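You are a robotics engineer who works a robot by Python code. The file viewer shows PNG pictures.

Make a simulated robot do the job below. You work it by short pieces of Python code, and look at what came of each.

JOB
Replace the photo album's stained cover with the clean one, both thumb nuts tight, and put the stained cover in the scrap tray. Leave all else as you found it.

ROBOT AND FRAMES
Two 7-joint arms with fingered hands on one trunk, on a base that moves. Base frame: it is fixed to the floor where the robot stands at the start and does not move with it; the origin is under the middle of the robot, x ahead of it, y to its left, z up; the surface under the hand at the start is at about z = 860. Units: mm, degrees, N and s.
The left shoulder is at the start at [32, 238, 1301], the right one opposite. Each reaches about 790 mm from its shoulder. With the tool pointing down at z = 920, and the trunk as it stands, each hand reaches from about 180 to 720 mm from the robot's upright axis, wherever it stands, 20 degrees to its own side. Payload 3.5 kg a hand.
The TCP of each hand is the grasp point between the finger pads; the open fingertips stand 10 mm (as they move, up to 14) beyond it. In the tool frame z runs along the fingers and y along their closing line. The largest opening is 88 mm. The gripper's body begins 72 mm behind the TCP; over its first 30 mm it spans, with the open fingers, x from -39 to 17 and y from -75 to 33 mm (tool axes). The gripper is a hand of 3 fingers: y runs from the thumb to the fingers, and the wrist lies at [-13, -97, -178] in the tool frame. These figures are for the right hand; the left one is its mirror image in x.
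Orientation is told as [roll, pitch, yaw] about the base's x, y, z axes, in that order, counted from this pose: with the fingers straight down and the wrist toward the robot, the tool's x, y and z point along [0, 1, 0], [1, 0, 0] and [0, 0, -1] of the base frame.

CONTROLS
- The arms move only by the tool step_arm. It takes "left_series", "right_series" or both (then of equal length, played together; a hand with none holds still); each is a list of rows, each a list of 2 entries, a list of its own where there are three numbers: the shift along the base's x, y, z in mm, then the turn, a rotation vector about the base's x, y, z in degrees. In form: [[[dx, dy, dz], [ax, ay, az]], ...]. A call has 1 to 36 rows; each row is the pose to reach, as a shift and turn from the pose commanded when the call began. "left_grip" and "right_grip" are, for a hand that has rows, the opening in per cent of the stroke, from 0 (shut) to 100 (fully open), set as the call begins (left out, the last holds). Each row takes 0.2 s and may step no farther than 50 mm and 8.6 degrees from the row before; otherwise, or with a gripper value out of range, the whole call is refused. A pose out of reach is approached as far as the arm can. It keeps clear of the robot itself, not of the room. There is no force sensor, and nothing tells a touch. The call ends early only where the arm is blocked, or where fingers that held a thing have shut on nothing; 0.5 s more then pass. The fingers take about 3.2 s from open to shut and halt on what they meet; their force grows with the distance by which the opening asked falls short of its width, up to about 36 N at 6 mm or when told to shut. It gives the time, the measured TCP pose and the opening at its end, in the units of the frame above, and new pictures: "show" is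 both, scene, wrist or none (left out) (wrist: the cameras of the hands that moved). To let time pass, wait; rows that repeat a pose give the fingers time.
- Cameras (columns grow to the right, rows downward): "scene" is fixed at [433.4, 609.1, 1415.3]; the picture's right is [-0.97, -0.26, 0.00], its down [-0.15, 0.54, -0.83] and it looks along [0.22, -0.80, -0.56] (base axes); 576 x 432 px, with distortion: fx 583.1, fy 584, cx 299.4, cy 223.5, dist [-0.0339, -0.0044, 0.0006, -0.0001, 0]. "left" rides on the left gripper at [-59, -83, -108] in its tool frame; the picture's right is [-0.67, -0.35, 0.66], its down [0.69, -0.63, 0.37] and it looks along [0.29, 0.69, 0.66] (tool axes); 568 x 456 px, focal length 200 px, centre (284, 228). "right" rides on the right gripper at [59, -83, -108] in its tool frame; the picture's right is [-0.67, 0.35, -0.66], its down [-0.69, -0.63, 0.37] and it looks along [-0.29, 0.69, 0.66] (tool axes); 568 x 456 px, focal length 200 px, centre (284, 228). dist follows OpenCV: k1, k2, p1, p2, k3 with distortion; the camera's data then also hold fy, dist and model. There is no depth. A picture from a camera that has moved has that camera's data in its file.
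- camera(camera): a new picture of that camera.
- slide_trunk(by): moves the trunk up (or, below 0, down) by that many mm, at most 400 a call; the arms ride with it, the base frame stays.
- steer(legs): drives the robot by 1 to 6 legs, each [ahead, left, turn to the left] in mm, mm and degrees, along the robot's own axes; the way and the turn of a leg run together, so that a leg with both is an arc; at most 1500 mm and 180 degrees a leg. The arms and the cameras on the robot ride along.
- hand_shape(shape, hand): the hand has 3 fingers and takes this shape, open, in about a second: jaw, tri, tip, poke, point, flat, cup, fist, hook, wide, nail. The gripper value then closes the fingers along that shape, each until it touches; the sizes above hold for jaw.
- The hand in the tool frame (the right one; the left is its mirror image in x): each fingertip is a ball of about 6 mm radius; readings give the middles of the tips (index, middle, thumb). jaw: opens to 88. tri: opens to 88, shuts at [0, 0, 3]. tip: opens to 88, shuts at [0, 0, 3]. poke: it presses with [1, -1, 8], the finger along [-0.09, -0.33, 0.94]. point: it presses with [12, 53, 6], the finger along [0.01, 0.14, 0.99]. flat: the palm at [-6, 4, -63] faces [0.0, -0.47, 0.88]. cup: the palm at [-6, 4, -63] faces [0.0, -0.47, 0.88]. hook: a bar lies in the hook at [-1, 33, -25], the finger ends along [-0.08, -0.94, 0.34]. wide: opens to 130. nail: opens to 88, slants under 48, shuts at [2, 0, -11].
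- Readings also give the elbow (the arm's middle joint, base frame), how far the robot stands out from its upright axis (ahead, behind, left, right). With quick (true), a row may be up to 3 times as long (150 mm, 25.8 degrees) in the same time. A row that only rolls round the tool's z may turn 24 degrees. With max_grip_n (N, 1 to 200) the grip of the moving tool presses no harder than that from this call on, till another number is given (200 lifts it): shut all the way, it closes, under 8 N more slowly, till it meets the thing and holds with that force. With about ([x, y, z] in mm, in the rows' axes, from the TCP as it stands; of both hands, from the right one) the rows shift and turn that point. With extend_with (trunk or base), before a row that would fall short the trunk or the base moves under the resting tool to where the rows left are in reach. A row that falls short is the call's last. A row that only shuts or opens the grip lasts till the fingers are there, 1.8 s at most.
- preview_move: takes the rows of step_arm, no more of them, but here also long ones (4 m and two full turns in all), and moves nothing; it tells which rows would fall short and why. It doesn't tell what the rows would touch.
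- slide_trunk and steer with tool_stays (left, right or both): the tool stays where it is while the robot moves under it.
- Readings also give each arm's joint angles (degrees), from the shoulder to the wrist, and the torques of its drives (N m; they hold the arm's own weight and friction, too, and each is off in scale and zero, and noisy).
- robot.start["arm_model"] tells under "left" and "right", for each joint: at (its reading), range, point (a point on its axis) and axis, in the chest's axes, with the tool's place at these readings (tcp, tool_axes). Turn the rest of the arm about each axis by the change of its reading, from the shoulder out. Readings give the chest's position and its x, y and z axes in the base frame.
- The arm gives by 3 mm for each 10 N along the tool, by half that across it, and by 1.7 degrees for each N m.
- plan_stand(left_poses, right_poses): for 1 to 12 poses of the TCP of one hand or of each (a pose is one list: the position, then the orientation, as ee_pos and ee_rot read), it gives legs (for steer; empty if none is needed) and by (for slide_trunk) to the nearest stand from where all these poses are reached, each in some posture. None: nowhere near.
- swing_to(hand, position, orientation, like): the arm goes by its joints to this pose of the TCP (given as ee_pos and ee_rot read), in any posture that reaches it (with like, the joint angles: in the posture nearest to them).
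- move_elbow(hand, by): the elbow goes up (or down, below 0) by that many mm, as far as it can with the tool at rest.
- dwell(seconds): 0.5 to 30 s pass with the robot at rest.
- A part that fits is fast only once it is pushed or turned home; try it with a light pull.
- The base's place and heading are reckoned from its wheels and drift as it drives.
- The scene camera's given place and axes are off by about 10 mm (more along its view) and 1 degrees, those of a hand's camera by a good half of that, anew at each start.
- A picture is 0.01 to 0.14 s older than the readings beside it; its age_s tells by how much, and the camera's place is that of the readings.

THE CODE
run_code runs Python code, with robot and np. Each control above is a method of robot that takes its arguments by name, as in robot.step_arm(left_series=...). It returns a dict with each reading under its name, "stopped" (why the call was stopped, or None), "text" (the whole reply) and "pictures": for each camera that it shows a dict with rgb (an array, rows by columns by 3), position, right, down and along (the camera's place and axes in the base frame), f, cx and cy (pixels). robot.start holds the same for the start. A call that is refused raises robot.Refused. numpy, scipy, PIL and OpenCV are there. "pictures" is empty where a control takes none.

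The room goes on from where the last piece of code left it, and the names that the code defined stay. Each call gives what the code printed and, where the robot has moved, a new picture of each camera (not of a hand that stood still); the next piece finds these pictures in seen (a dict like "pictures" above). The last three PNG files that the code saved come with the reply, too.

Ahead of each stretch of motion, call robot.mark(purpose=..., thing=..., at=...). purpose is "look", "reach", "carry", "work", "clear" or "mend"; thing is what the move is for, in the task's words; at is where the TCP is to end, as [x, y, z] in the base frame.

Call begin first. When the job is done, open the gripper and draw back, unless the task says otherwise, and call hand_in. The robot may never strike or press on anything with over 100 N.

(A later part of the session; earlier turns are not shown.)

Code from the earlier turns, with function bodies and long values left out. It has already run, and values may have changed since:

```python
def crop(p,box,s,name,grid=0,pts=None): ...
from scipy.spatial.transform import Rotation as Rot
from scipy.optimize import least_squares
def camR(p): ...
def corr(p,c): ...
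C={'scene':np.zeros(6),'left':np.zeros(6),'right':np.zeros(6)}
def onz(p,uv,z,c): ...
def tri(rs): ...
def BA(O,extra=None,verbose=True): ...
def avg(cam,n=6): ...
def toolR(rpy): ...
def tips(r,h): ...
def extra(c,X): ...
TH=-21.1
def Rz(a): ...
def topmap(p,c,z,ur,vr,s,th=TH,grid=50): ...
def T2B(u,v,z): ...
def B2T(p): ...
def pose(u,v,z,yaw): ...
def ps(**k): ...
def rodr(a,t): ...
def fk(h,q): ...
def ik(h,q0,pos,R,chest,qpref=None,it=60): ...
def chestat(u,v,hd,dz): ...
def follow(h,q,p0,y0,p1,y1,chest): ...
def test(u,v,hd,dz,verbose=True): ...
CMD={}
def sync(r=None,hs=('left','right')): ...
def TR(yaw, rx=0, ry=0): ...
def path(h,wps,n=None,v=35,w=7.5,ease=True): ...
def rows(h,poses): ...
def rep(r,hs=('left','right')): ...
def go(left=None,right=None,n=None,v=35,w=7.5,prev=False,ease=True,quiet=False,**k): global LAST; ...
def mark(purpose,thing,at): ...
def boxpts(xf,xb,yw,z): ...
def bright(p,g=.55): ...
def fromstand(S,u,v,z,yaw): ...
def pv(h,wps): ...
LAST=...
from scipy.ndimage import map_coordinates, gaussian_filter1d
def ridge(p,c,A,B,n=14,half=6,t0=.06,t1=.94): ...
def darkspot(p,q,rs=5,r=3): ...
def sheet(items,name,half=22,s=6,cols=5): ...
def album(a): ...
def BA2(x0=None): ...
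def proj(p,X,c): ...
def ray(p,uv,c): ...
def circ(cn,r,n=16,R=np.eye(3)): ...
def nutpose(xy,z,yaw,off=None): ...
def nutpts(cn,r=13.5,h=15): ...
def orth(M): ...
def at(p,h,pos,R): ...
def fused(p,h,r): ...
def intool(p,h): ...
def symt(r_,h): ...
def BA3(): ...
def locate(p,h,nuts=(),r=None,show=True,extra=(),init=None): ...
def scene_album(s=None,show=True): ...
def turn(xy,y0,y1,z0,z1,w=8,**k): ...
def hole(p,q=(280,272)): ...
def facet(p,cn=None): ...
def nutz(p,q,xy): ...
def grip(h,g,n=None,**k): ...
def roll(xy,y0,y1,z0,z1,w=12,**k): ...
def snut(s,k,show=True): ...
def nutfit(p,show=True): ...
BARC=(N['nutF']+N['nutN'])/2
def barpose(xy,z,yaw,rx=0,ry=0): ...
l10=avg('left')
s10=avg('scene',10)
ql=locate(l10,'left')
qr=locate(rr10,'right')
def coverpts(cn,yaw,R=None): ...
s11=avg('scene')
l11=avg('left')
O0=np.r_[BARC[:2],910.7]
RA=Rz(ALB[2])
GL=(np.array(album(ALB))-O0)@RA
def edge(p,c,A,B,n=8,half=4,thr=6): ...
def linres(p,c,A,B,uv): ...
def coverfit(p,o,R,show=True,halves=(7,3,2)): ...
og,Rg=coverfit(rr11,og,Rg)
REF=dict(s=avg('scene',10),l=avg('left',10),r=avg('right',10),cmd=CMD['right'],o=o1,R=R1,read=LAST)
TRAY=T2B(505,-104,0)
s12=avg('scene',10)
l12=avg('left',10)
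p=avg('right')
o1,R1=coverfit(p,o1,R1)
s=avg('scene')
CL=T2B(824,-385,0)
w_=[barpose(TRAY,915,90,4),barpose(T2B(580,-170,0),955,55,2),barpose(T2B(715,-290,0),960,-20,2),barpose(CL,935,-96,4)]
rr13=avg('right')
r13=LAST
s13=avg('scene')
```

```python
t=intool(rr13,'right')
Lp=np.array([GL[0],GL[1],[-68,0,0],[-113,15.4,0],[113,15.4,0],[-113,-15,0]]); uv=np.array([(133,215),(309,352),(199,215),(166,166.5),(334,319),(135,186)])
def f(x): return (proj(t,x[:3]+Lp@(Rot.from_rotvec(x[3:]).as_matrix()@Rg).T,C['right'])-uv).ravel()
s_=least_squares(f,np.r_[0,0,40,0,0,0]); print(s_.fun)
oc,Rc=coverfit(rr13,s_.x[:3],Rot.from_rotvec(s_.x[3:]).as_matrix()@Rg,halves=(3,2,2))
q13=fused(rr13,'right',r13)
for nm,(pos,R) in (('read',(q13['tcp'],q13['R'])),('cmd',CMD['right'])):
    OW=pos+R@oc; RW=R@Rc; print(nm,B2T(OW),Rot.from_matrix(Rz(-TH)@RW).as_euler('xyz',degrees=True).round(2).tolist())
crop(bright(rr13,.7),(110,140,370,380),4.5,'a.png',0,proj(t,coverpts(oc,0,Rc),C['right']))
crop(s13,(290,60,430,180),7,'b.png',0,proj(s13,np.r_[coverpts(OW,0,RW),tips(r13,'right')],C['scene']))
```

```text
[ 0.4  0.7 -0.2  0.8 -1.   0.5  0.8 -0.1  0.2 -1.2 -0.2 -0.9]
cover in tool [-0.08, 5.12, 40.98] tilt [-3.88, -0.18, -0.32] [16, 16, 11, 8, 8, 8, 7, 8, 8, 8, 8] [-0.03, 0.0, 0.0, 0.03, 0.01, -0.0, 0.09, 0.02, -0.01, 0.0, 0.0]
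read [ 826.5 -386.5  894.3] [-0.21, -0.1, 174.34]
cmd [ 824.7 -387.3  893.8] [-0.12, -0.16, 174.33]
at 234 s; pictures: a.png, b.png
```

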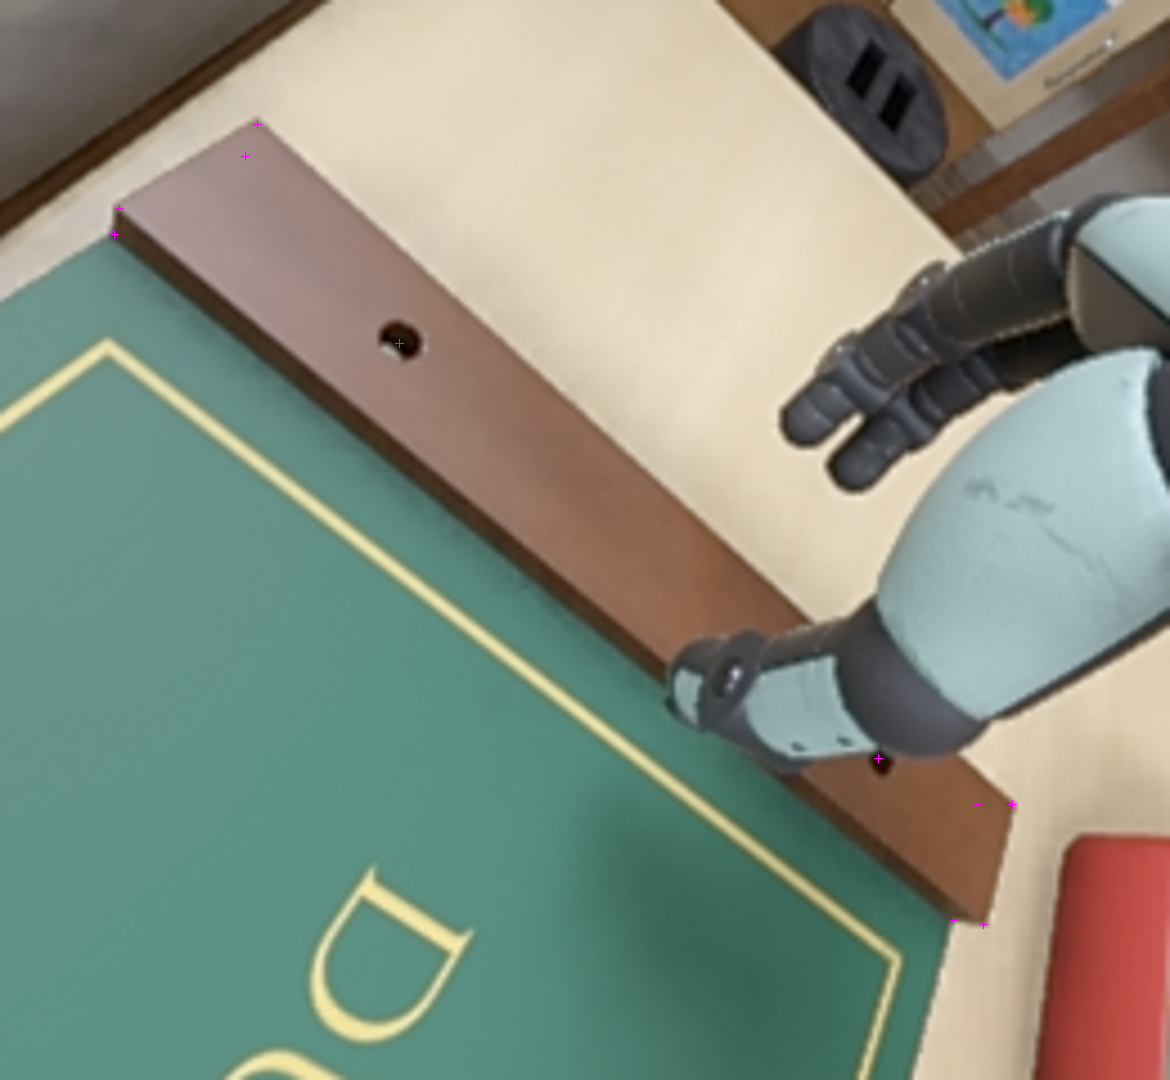

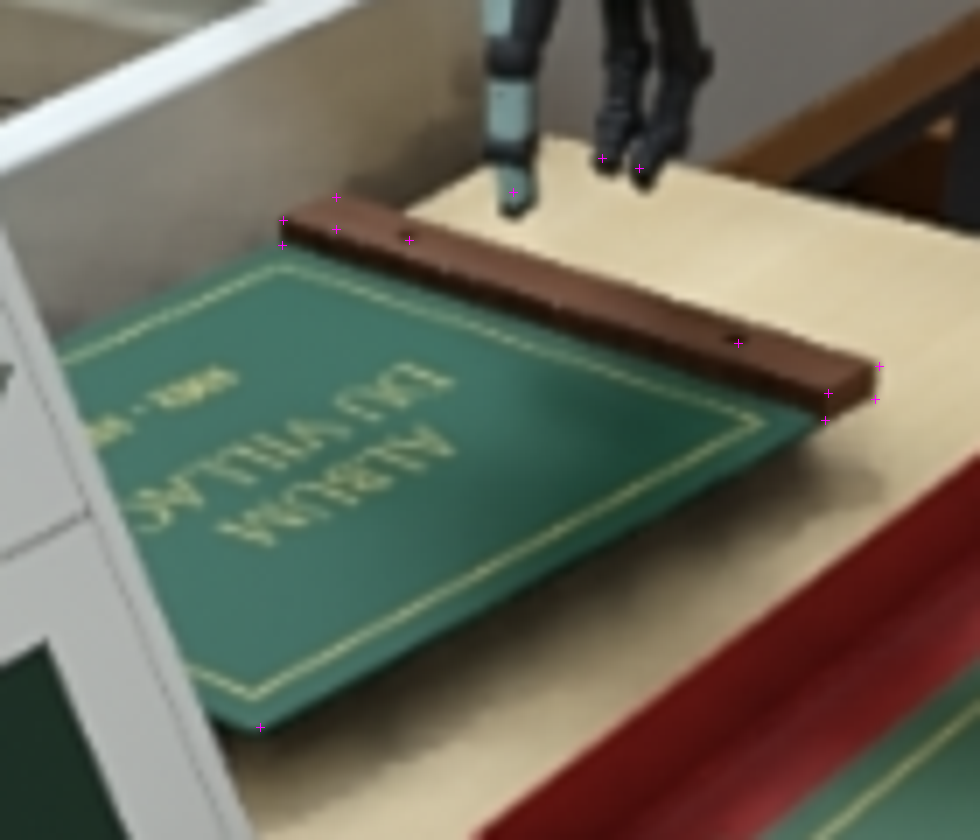

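```python
YC=174.33-270
Rt=TR(YC,4); tgt=(OW-Rt@np.array([-1.0,1.0,-0.1]),Rt)
r=go(right=[(tgt[0]+[0,0,15],Rt),tgt],v=9,right_grip=45)
p=avg('right'); oc,Rc=coverfit(p,og,Rg)
```

```text
t 235.5 stopped None
  right T [ 827.6 -387.2  892.4] rot [ -0.1   4.1 -95.5] d [ 1.8 -0.8 -1.3] gap 37.8 tips [[5.2, 25.0, 3.7], [-9.4, 26.0, 4.6], [0.5, -26.9, 3.1]] 
     q [39.2, 71.0, -24.8, 52.2, 85.0, -120.8, 149.5] tq [9.55, 11.66, 3.73, 1.93, -0.09, -0.24, -0.03] elb [ 535. -341. 1105.]
cover in tool [-0.24, 0.36, 0.87] tilt [-4.15, 0.02, 0.14] [15, 12, 0, 8, 8, 8, 8, 8, 8, 7, 7] [-0.08, 0.0, None, -0.01, 0.02, 0.05, -0.03, 0.1, 0.12, -0.02, 0.11]
at 235 s; pictures: scene, right
```

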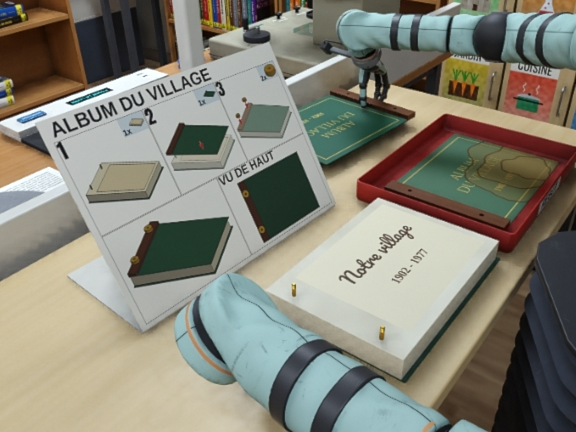

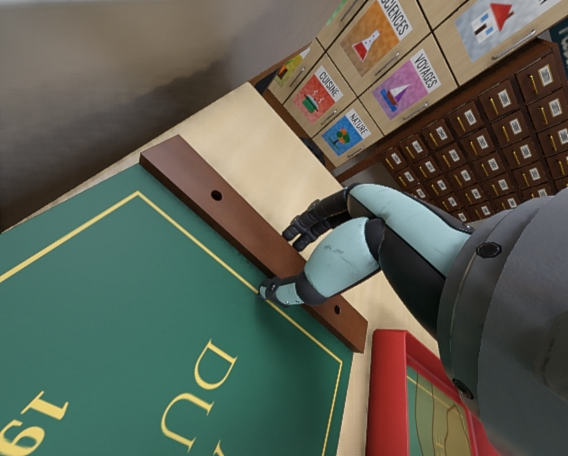

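```python
r=go(right=[(CMD['right'][0]+[0,0,-1.0],Rt)],n=9,right_grip=0,max_grip_n=30)
p=avg('right'); oc,Rc=coverfit(p,og,Rg)
if r['right_finger_gap']>18 and np.linalg.norm(oc-og)<2.5:
    mark('carry','clean cover',np.r_[BARC[:2],909])
    r=go(right=[(CMD['right'][0]+[0,0,12],TR(YC,5)),(CMD['right'][0]+T2B(-4,0,35),TR(YC,6.3))],v=6)
    p=avg('right'); oc,Rc=coverfit(p,oc,Rc)
s=avg('scene'); crop(s,(280,40,450,190),6,'a.png')
```

```text
t 238.2 stopped None
  right T [ 827.9 -386.9  892.6] rot [  0.1   4.1 -95.4] d [ 2.1 -0.5 -0.1] gap 20.9 tips [[2.4, 18.5, 2.7], [-10.5, 18.1, 3.4], [-1.0, -17.8, 1.5]] 
     q [39.3, 70.9, -24.8, 52.2, 84.8, -120.5, 149.2] tq [9.71, 10.92, 3.31, 1.41, -0.12, -0.11, 0.03] elb [ 535. -341. 1105.]
cover in tool [-1.59, -0.0, -0.57] tilt [-4.17, -0.1, 0.81] [16, 11, 0, 8, 8, 8, 8, 8, 8, 6, 7] [-0.05, -0.01, None, -0.01, 0.05, -0.01, -0.02, 0.11, 0.08, 0.02, 0.1]
t 240.2 stopped None
  right T [ 824.  -386.7  925. ] rot [ -0.2   6.3 -95.8] d [ 2.3 -0.2 -2.7] gap 20.4 tips [[1.9, 17.0, 2.5], [-10.3, 16.4, 3.1], [-3.2, -20.0, 1.4]] 
     q [38.5, 74.7, -22.1, 56.3, 91.9, -126.6, 152.4] tq [10.5, 13.28, 4.65, 2.01, -0.2, -0.13, 0.03] elb [ 531. -355. 1119.]
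cover in tool [-2.13, -0.87, -0.56] tilt [-6.53, -1.3, 0.31] [16, 11, 1, 8, 6, 7, 8, 8, 8, 6, 7] [-0.08, 0.08, -0.11, -0.07, -0.47, 0.04, 0.01, 0.08, 0.13, -0.01, -0.25]
at 240 s; pictures: scene, right, a.png
```

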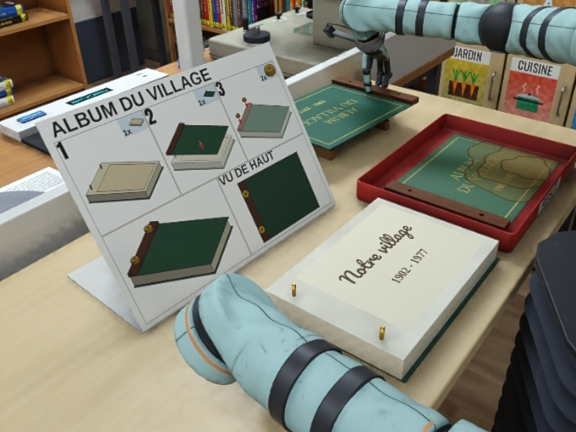

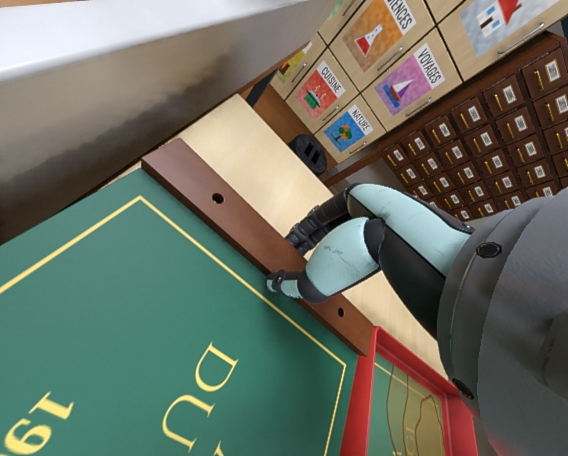

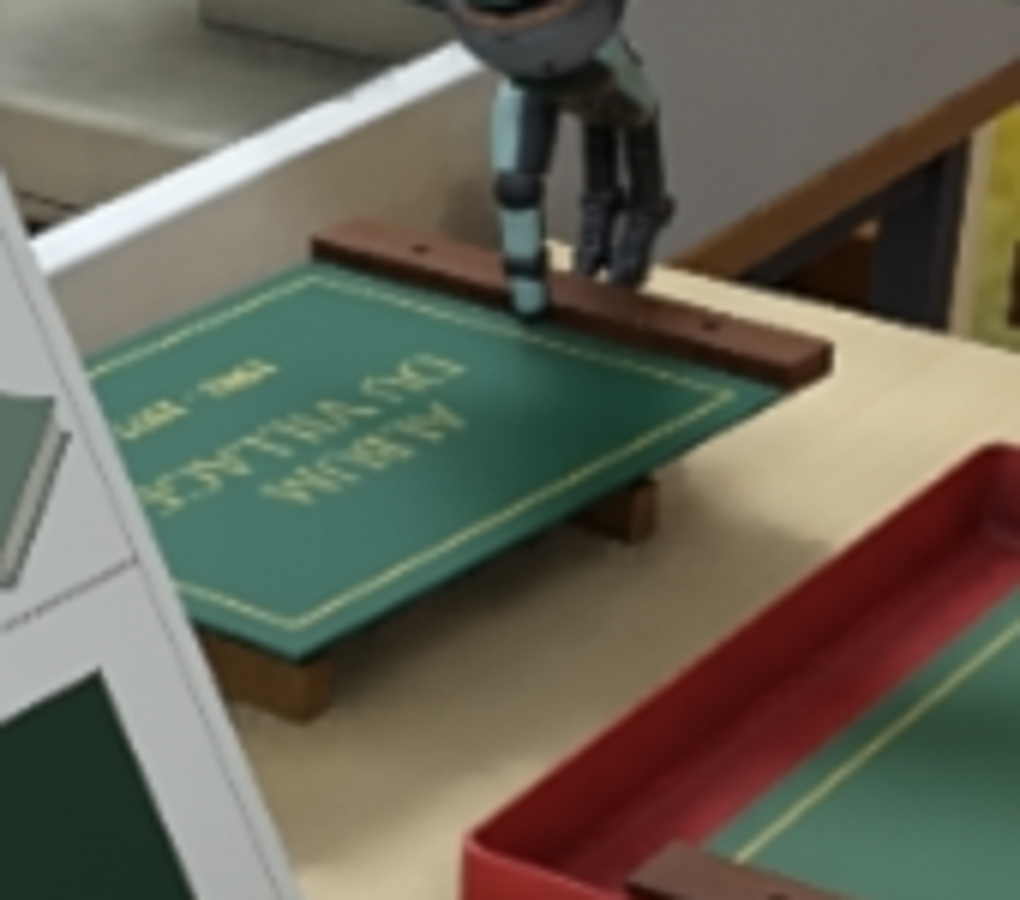

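```python
def cw(u,v,z,yaw): return (T2B(u,v,z),TR(yaw,6.5,1.0))
W1=[cw(795,-382,962,-75),cw(725,-335,968,-22),cw(665,-210,968,33)]
W2=[cw(555,-30,962,78),cw(497,140,952,90),cw(482,265,942,90)]
print(pv('right',W1+W2))
ps_=path('right',W1+W2,60); mn=1e9; um=1e9; uM=0
for pos,R in ps_:
    Q=np.array([B2T(x) for x in coverpts(pos+R@oc,0,R@Rc)]); Q=np.r_[Q,(Q[6]+Q[11])[None]/2,(Q[2]+Q[6])[None]/2]
    d=np.hypot(np.clip(700-Q[:,0],0,None),np.clip(-16-Q[:,1],0,None)); mn=min(mn,d.min()); um=min(um,Q[:,0].min()); uM=max(uM,Q[:,0].max())
print('sign clearance',mn,'u range',um,uM)
if mn>25:
    r=go(right=W1,v=22,w=6.5)
    p=avg('right'); oc,Rc=coverfit(p,oc,Rc)
```

```text
10 rows: every row is in reach
sign clearance 35.9630283869088 u range 351.2269402440777 948.4921046210677
t 244.9 stopped None
  right T [ 666.9 -210.8  965.5] rot [ 1.2  6.2 33.2] d [ 1.9 -0.8 -2.5] gap 19.7 tips [[1.8, 16.1, 3.7], [-10.3, 16.4, 3.1], [-1.9, -19.6, 2.0]] 
     q [-16.4, 75.4, 27.6, 120.1, 97.8, -83.4, 41.6] tq [3.72, 9.13, 5.73, 1.58, 0.0, 0.24, 0.02] elb [ 405. -460. 1110.]
cover in tool [-1.95, -1.31, -0.38] tilt [-6.96, -1.01, 0.23] [15, 12, 0, 8, 8, 8, 8, 8, 8, 7, 7] [-0.01, -0.0, None, 0.1, -0.09, -0.0, 0.0, -0.11, -0.0, -0.11, -0.0]
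at 245 s; pictures: scene, right
```

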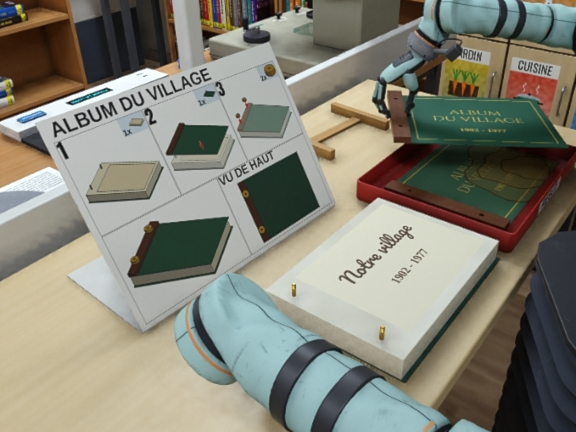

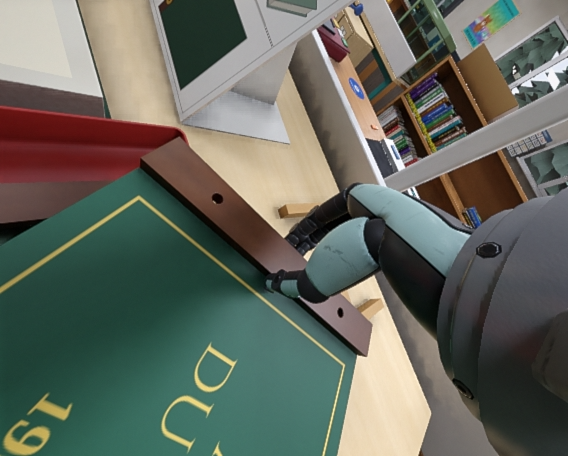

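```python
def handfor(o,R): Rt=R@Rc.T; return (np.array(o)-Rt@oc,Rt)
r=go(right=W2[:2]+[handfor(np.r_[BARC[:2],944]+T2B(0,-25,0),RA),handfor(np.r_[BARC[:2],938],RA)],v=22,w=6.5)
rr14=avg('right'); oc,Rc=coverfit(rr14,oc,Rc); s14=avg('scene',10); l14=avg('left',10); print(hole(l14))
crop(s14,(250,230,440,390),6,'a.png'); crop(bright(l14,.7),(190,0,440,210),4,'b.png')
```

```text
t 250.8 stopped None
  right T [482.3 267.  937.4] rot [ 1.2  7.1 90.3] d [ 1.2  1.2 -0.1] gap 19.3 tips [[1.8, 16.1, 3.7], [-9.9, 16.6, 4.0], [-1.9, -19.6, 2.0]] 
     q [64.8, 23.5, -48.9, 98.5, 85.6, -96.4, 43.9] tq [15.74, 2.29, 5.08, 3.26, 0.03, 0.1, 0.05] elb [ 541.  -84. 1047.]
cover in tool [-2.18, -1.29, -0.36] tilt [-6.55, 0.46, 0.24] [16, 12, 0, 8, 8, 8, 8, 8, 8, 7, 6] [0.0, -0.02, None, -0.09, 0.0, 0.01, 0.0, 0.0, 0.0, 0.01, 0.03]
[279.6 273.4]
at 251 s; pictures: scene, right, a.png, b.png
```

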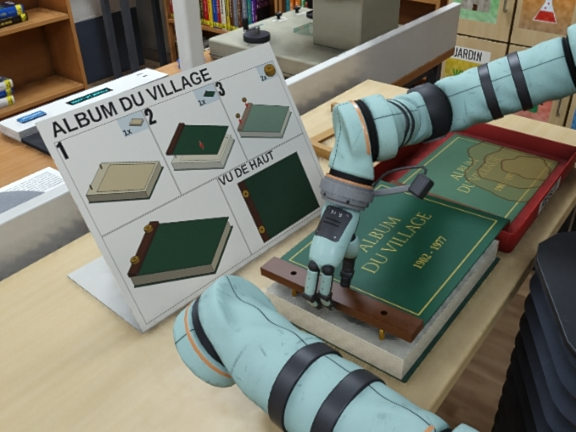

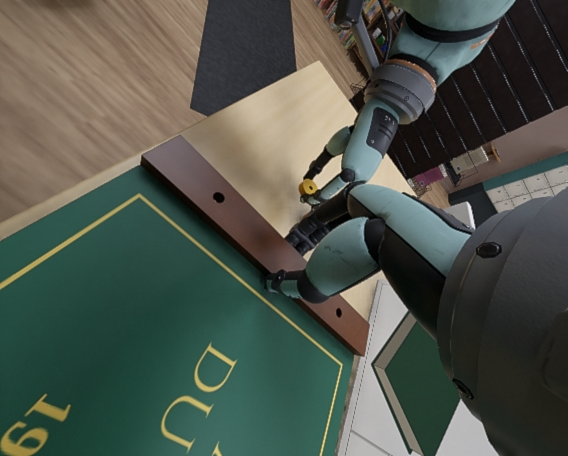

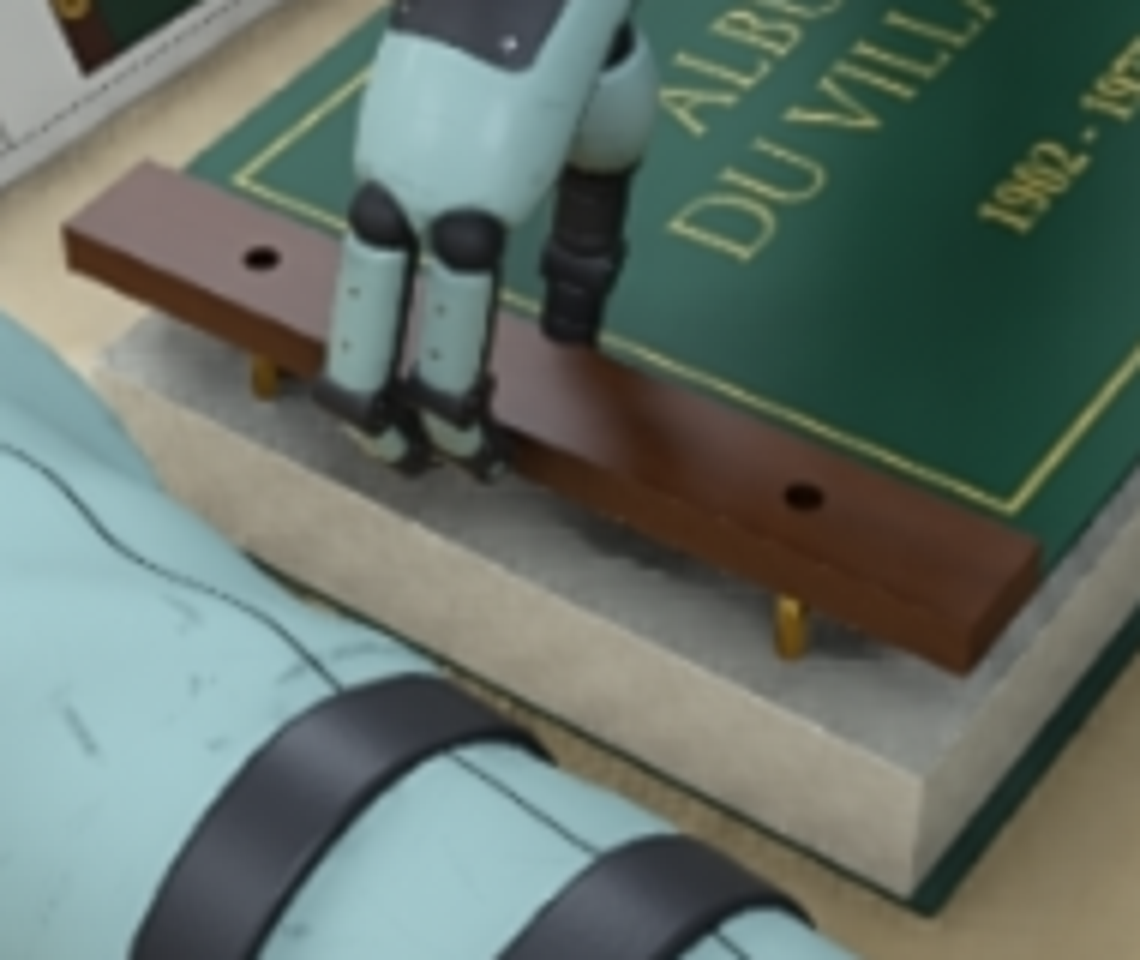

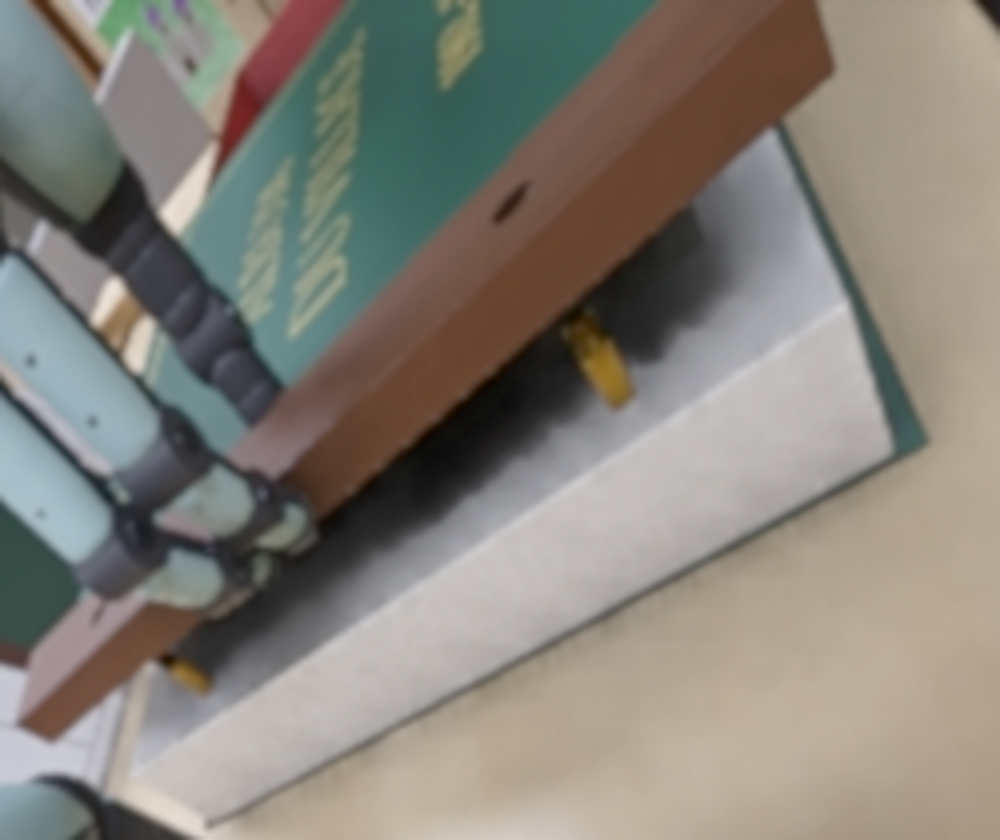

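```python
SEG={'scene':[('g',GL[0],GL[0]+(GL[1]-GL[0])*.45),('g',GL[0]+(GL[1]-GL[0])*.88,GL[1]),('g',GL[1],GL[1]+(GL[2]-GL[1])*.2),('g',GL[3],GL[3]+(GL[2]-GL[3])*.4),('g',GL[3],GL[0]),
              ('e',(-105,15.4,-11.5),(-25,15.4,-11.5)),('e',(58,15.4,-11.5),(110,15.4,-11.5)),('e',(113.4,-15,0),(113.4,15,0)),('e',(50,15.4,0),(110,15.4,0))],
     'left':[('g',GL[0]+[0,-8,0],GL[0]+[0,-50,0]),('e',(-105,15.4,-11.5),(-15,15.4,-11.5)),('e',(-110,-15.3,0),(-45,-15.3,0)),('e',(-113.4,15.4,0),(-113.4,15.4,-11.5)),('e',(113.4,15.4,0),(113.4,15.4,-11.5)),('e',(75,15.4,-11.5),(110,15.4,-11.5)),('e',(113.4,-15,0),(113.4,15,0))]}
SEG={k:[(a,np.array(b,float),np.array(c_,float)) for a,b,c_ in v] for k,v in SEG.items()}
def segobs(p,cam,o,R,half): return [ridge(p,C[cam],o+R@A,o+R@B,12,half) if k=='g' else edge(p,C[cam],o+R@A,o+R@B,10 if np.linalg.norm(A-B)>20 else 5,half,4) for k,A,B in SEG[cam]]
def segres(p,cam,o,R,obs): return [linres(p,C[cam],o+R@A,o+R@B,uv) for (k,A,B),uv in zip(SEG[cam],obs)]
def RV(x): return Rot.from_rotvec(np.radians(x)).as_matrix()
# left camera pose from the picture with the old cover in its known place
qL=ql
for half in (4,2):
    ob=segobs(qL,'left',O0,RA,half); q0=qL
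    f=lambda x:np.r_[np.concatenate(segres(at(l10,'left',q0['tcp']+x[:3],RV(x[3:])@q0['R']),'left',O0,RA,ob)),x*np.r_[.3,.3,.3,1.5,1.5,1.5]]
    x=least_squares(f,np.zeros(6),loss='soft_l1',f_scale=.4).x; qL=at(l10,'left',q0['tcp']+x[:3],RV(x[3:])@q0['R']); print(x)
BIAS={cam:[np.median(e) if len(e) else 0 for e in segres(p_,cam,O0,RA,segobs(p_,cam,O0,RA,2))] for cam,p_ in (('scene',s10),('left',qL))}; print({k:np.round(v,2).tolist() for k,v in BIAS.items()})
def worldfit(s,l,o,R,show=True):
    l=at(l,'left',qL['tcp'],qL['R']); Vv=(('scene',s),('left',l))
    for half in (4,2,1.5):
        ob={cam:segobs(p_,cam,o,R,half) for cam,p_ in Vv}
        g=lambda x:[e-b for cam,p_ in Vv for e,b in zip(segres(p_,cam,o+x[:3],RV(x[3:])@R,ob[cam]),BIAS[cam])]
        s_=least_squares(lambda x:np.r_[np.concatenate(g(x)),x*.01],np.zeros(6),loss='cauchy',f_scale=.3 if half<3 else 1); x=s_.x; res=g(x); o=o+x[:3]; R=RV(x[3:])@R
    if show:
        print('cover',(RA.T@(o-O0)).round(2).tolist(),'rot',np.degrees(Rot.from_matrix(RA.T@R).as_rotvec()).round(2).tolist(),[round(float(np.median(e)),2) if len(e) else None for e in res])
        print('   hole mouths minus post tops',[(RA.T@(o+R@[sx*68,0,-11.5]-O0)-[sx*68,0,8]).round(2).tolist() for sx in (1,-1)])
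    return o,R
worldfit(s10,l10,O0,RA); worldfit(s11,l11,O0,RA); worldfit(REF['s'],REF['l'],O0+[0,0,30],RA)
ow,Rw=worldfit(s14,l14,CMD['right'][0]+CMD['right'][1]@oc,CMD['right'][1]@Rc)
print('by cmd',RA.T@(CMD['right'][0]+CMD['right'][1]@oc-O0),np.degrees(Rot.from_matrix(RA.T@CMD['right'][1]@Rc).as_rotvec()))
def holes_in_cover(p,o,R):
    t=intool(p,'right'); out=[]
    for sx in (1,-1):
        g=np.arange(-7,7.01,.1); xx,yy=np.meshgrid(g,g); uv=proj(t,o+np.c_[sx*68+xx.ravel(),yy.ravel(),0*xx.ravel()]@R.T,C['right'])
        v=map_coordinates(p['rgb'][...,0].astype(float),[uv[:,1],uv[:,0]],order=1); m=v<(np.median(v)+v.min())/2
        out.append([round(xx.ravel()[m].mean(),2),round(yy.ravel()[m].mean(),2),round(2*np.sqrt(m.sum()*.01/np.pi),2)])
    return np.array(out).tolist()
print('holes clean',holes_in_cover(rr14,oc,Rc),'stained',holes_in_cover(REF['r'],REF['o'],REF['R']))
PT=np.array([O0+RA@[sx*68,0,z] for sx in (1,-1) for z in (8,-11.5)]); lq=at(l12,'left',qL['tcp'],qL['R'])
sheet([(n,p_,proj(p_,PT[i:i+2].mean(0),C[cam]),proj(p_,PT,C[cam])) for n,p_,cam in (('s12',s12,'scene'),('l12',lq,'left'),('r10',qr,'right')) for i in (0,2)],'a.png',18,11,3)
```

```text
[-2.1  0.  -1.4 -0.4 -0.3  0.6]
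[0.4 1.2 0.8 0.2 0.  0. ]
{'scene': [-0.1, -0.1, 0.0, 0.0, 0.05, 0.29, 0.1, -0.0, 0.5], 'left': [-0.0, -0.0, 0.1, 0.0, -0.3, -0.1, 0.1]}
cover [-0.01, -0.07, -0.06] rot [-0.01, -0.03, 0.03] [-0.0, -0.01, 0.01, -0.04, -0.01, 0.01, -0.0, -0.0, 0.0, 0.05, 0.0, -0.01, -0.01, 0.0, -0.0, -0.0]
   hole mouths minus post tops [[-0.0, -0.03, -19.52], [-0.0, -0.11, -19.59]]
cover [0.7, 0.91, 0.5] rot [0.27, 0.12, -0.22] [0.04, -0.0, 0.19, 0.46, -0.21, -0.1, 0.05, -0.38, -0.09, -0.21, -0.08, 0.12, 0.02, 0.12, 0.11, 0.23]
   hole mouths minus post tops [[0.67, 0.7, -19.14], [0.68, 1.22, -18.85]]
cover [-2.04, 2.82, 31.71] rot [0.0, 0.11, -0.04] [-0.0, -0.16, 0.09, None, 0.21, -0.06, 0.02, -0.04, 0.03, None, -1.15, 0.09, None, -0.6, 0.15, 0.11]
   hole mouths minus post tops [[-2.06, 2.77, 12.09], [-2.06, 2.86, 12.34]]
cover [-0.1, 0.23, 27.72] rot [-0.71, 1.79, 0.01] [0.1, 0.01, 0.07, -0.04, 0.02, -0.2, -0.09, -0.07, -0.04, None, -0.14, None, 0.07, -0.28, 0.64, 0.76]
   hole mouths minus post tops [[-0.49, 0.09, 6.1], [-0.43, 0.09, 10.36]]
by cmd [ 0.2  0.  27.3] [-0.4  1.5 -0.1]
holes clean [[0.88, 0.6, 7.1], [-0.09, 0.82, 7.57]] stained [[0.82, 0.6, 6.99], [-0.15, 0.7, 7.63]]
at 251 s; pictures: a.png
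```

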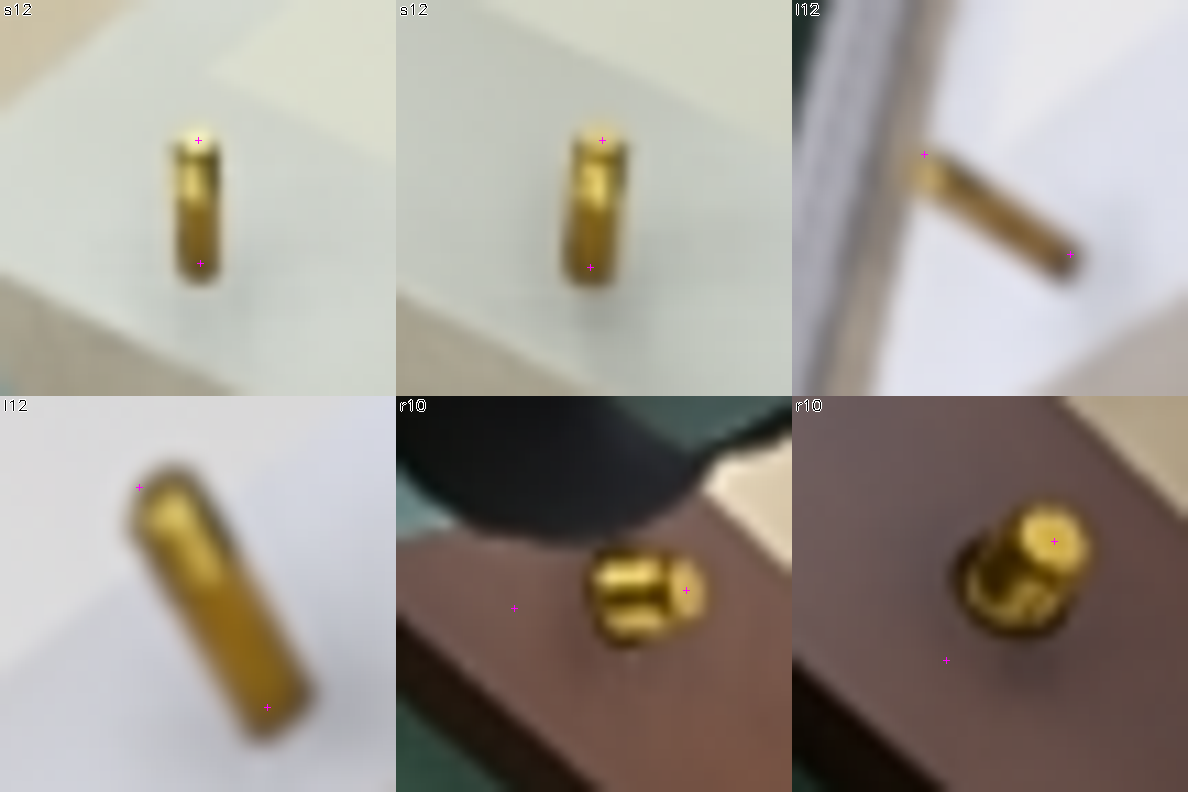

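```python
def nudge(ow,Rw,ot,Rt_,gain=1.):
    dR=RV(gain*np.degrees(Rot.from_matrix(Rt_@Rw.T).as_rotvec())); p0,R0_=CMD['right']
    return (ot+dR@(p0-ow),dR@R0_)
r=go(right=[nudge(ow,Rw,O0+[0,0,22],RA,.9)],n=3)
p=avg('right'); oc,Rc=coverfit(p,oc,Rc); s=avg('scene',10); l=avg('left',10)
ow,Rw=worldfit(s,l,O0+[0,0,22],RA); print('by cmd',RA.T@(CMD['right'][0]+CMD['right'][1]@oc-O0),np.degrees(Rot.from_matrix(RA.T@CMD['right'][1]@Rc).as_rotvec()))
def holetri(s,l,ow,Rw):
    l=at(l,'left',qL['tcp'],qL['R'])
    for sx in (1,-1):
        H=ow+Rw@[sx*68,0,.8]; a=darkspot(s,proj(s,H,C['scene']),2,4); b=darkspot(l,proj(l,H,C['left']),3,6 if sx<0 else 3)
        Xh,e=tri([ray(s,a,C['scene']),ray(l,b,C['left'])]); print('   hole',sx,(RA.T@(Xh-O0)-[sx*68,0,0]).round(2).tolist(),np.round(e[0],2),'scene only',(RA.T@(onz(s,a,H[2],C['scene'])-O0)-[sx*68,0,0]).round(2).tolist())
holetri(s,l,ow,Rw)
crop(s,(250,230,440,390),6,'a.png'); crop(bright(l,.7),(190,0,440,210),4,'b.png')
```

```text
t 251.9 stopped None
  right T [482.3 264.6 930.7] rot [-0.5  6.5 90. ] d [ 1.1 -1.1 -1. ] gap 19.3 tips [[1.8, 16.1, 3.7], [-9.9, 16.6, 4.0], [-1.9, -19.6, 2.0]] 
     q [63.9, 23.6, -49.6, 99.7, 82.9, -95.8, 44.0] tq [14.85, 2.17, 5.47, 3.3, -0.05, 0.21, 0.04] elb [ 541.  -85. 1039.]
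cover in tool [-2.18, -1.34, -0.44] tilt [-6.53, 0.51, 0.28] [16, 12, 2, 8, 8, 8, 8, 8, 8, 7, 3] [-0.09, 0.03, -0.08, 0.05, -0.02, 0.25, 0.08, 0.01, 0.0, 0.01, -1.04]
cover [0.94, -0.27, 22.92] rot [-0.16, 0.29, -0.35] [0.0, 0.01, 0.1, -0.03, 0.06, -0.25, -0.09, -0.31, 0.01, -0.34, -1.44, 0.13, 0.06, -0.53, 0.18, 0.17]
   hole mouths minus post tops [[0.88, -0.72, 3.07], [0.88, 0.12, 3.77]]
by cmd [ 0.3 -0.2 21.6] [ 0.2 -0.1 -0.1]
   hole 1 [0.72, -0.62, 22.98] 0.16 scene only [0.34, -0.4, 23.37]
   hole -1 [0.36, -0.52, 22.95] 0.25 scene only [0.09, 0.45, 24.06]
at 252 s; pictures: scene, right, a.png, b.png
```

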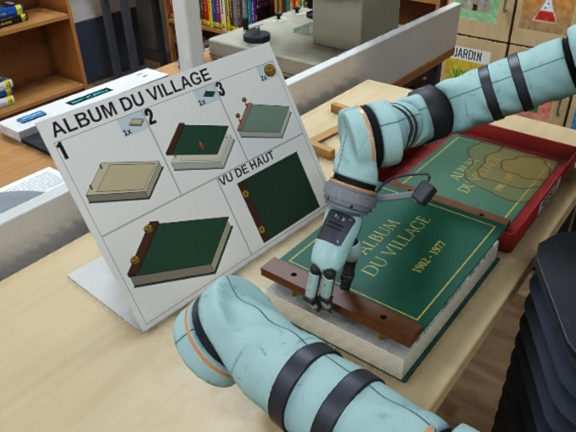

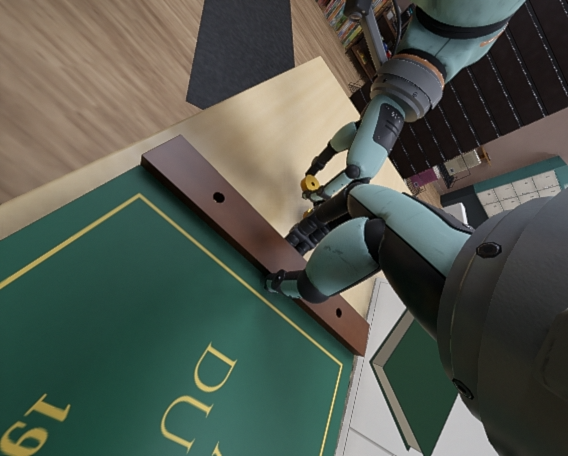

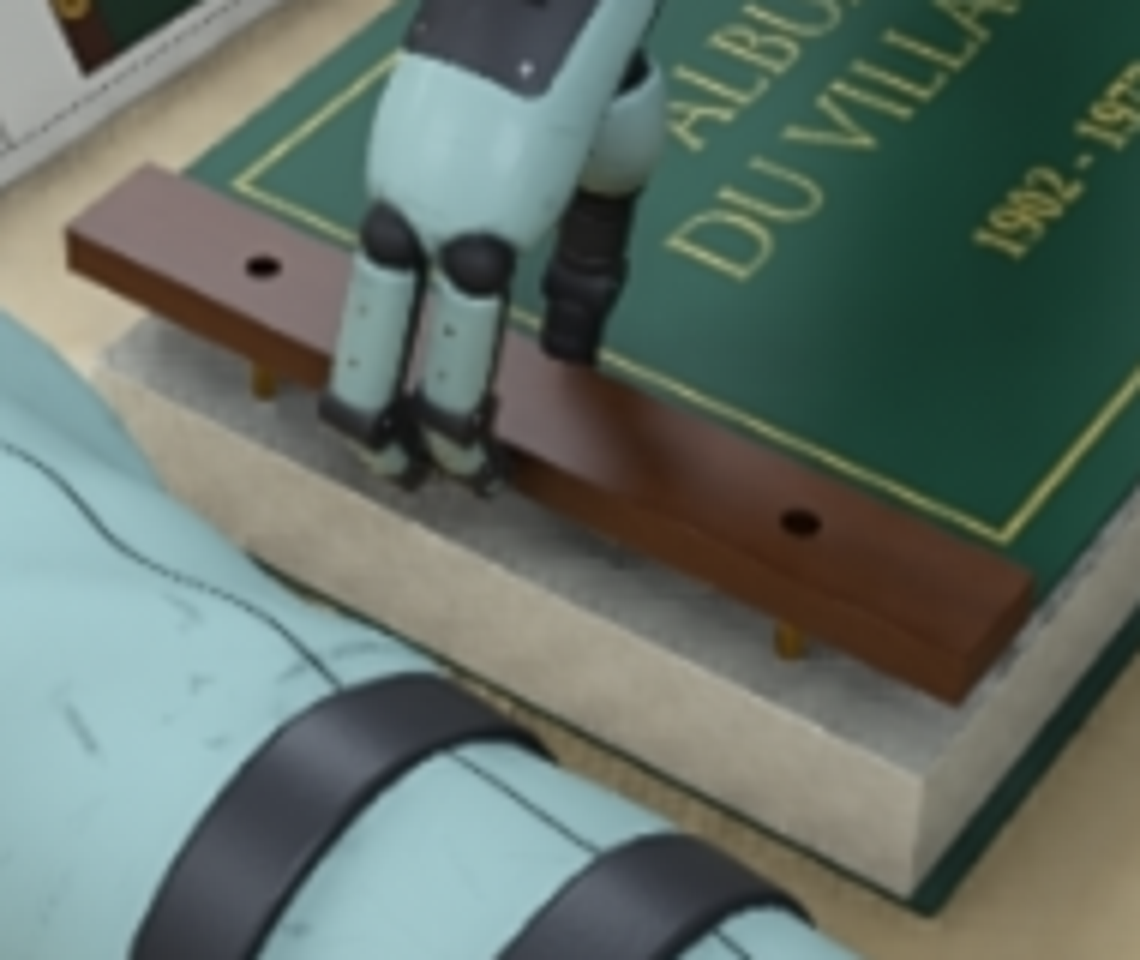

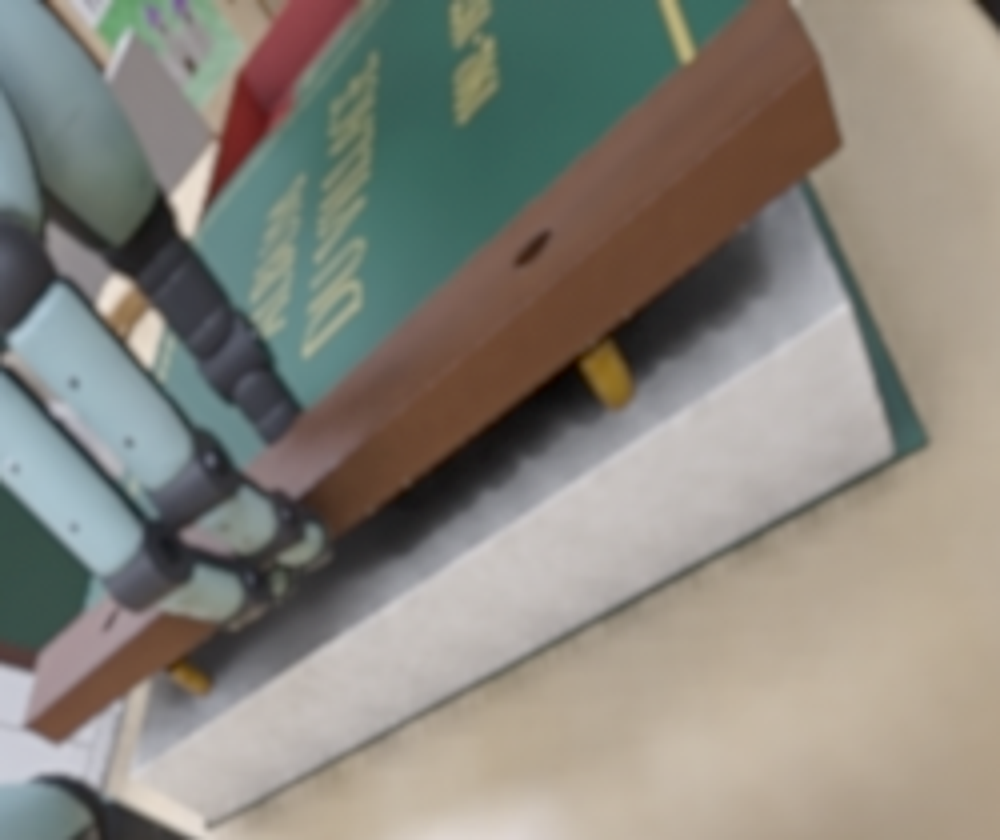

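```python
p0,R0_=CMD['right']; R0_=Rz(.1)@R0_
r=go(right=[(p0+T2B(-.4,.3,-1.5),R0_),(p0+T2B(-.4,.3,-8),R0_)],v=2)
p=avg('right'); oc,Rc=coverfit(p,oc,Rc); s=avg('scene',10); l=avg('left',10)
ow,Rw=worldfit(s,l,O0+[0,0,15],RA); holetri(s,l,ow,Rw)
crop(s,(250,230,440,390),6,'a.png'); crop(bright(p,.7),(180,160,380,340),5,'b.png')
```

```text
t 253.5 stopped None
  right T [481.8 265.8 923.3] rot [-0.4  6.5 90. ] d [ 1.  -0.2 -0.4] gap 19.3 tips [[1.8, 16.1, 3.7], [-9.9, 16.6, 4.0], [-1.9, -19.6, 2.0]] 
     q [63.1, 23.3, -50.0, 99.3, 81.7, -94.9, 43.3] tq [15.19, 2.05, 5.39, 2.97, 0.08, 0.21, -0.04] elb [ 539.  -84. 1034.]
cover in tool [-2.17, -1.34, -0.44] tilt [-6.62, 0.51, 0.37] [16, 12, 2, 8, 8, 8, 8, 8, 8, 7, 7] [-0.03, 0.0, -0.08, 0.01, -0.08, 1.25, 0.07, -0.01, 0.0, -0.02, 0.04]
cover [-0.95, -0.96, 13.89] rot [-0.08, 0.05, -0.13] [0.11, -0.01, 0.08, 0.03, -0.0, -0.09, -0.21, -0.06, -0.01, -0.08, -0.06, None, 0.03, -0.14, 0.41, 0.65]
   hole mouths minus post tops [[-0.96, -1.13, -5.66], [-0.96, -0.83, -5.55]]
   hole 1 [-1.25, -0.12, 15.31] 0.16 scene only [-0.82, -0.9, 14.64]
   hole -1 [-1.54, 0.24, 15.66] 0.22 scene only [-0.86, -0.74, 14.75]
at 253 s; pictures: scene, right, a.png, b.png
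```

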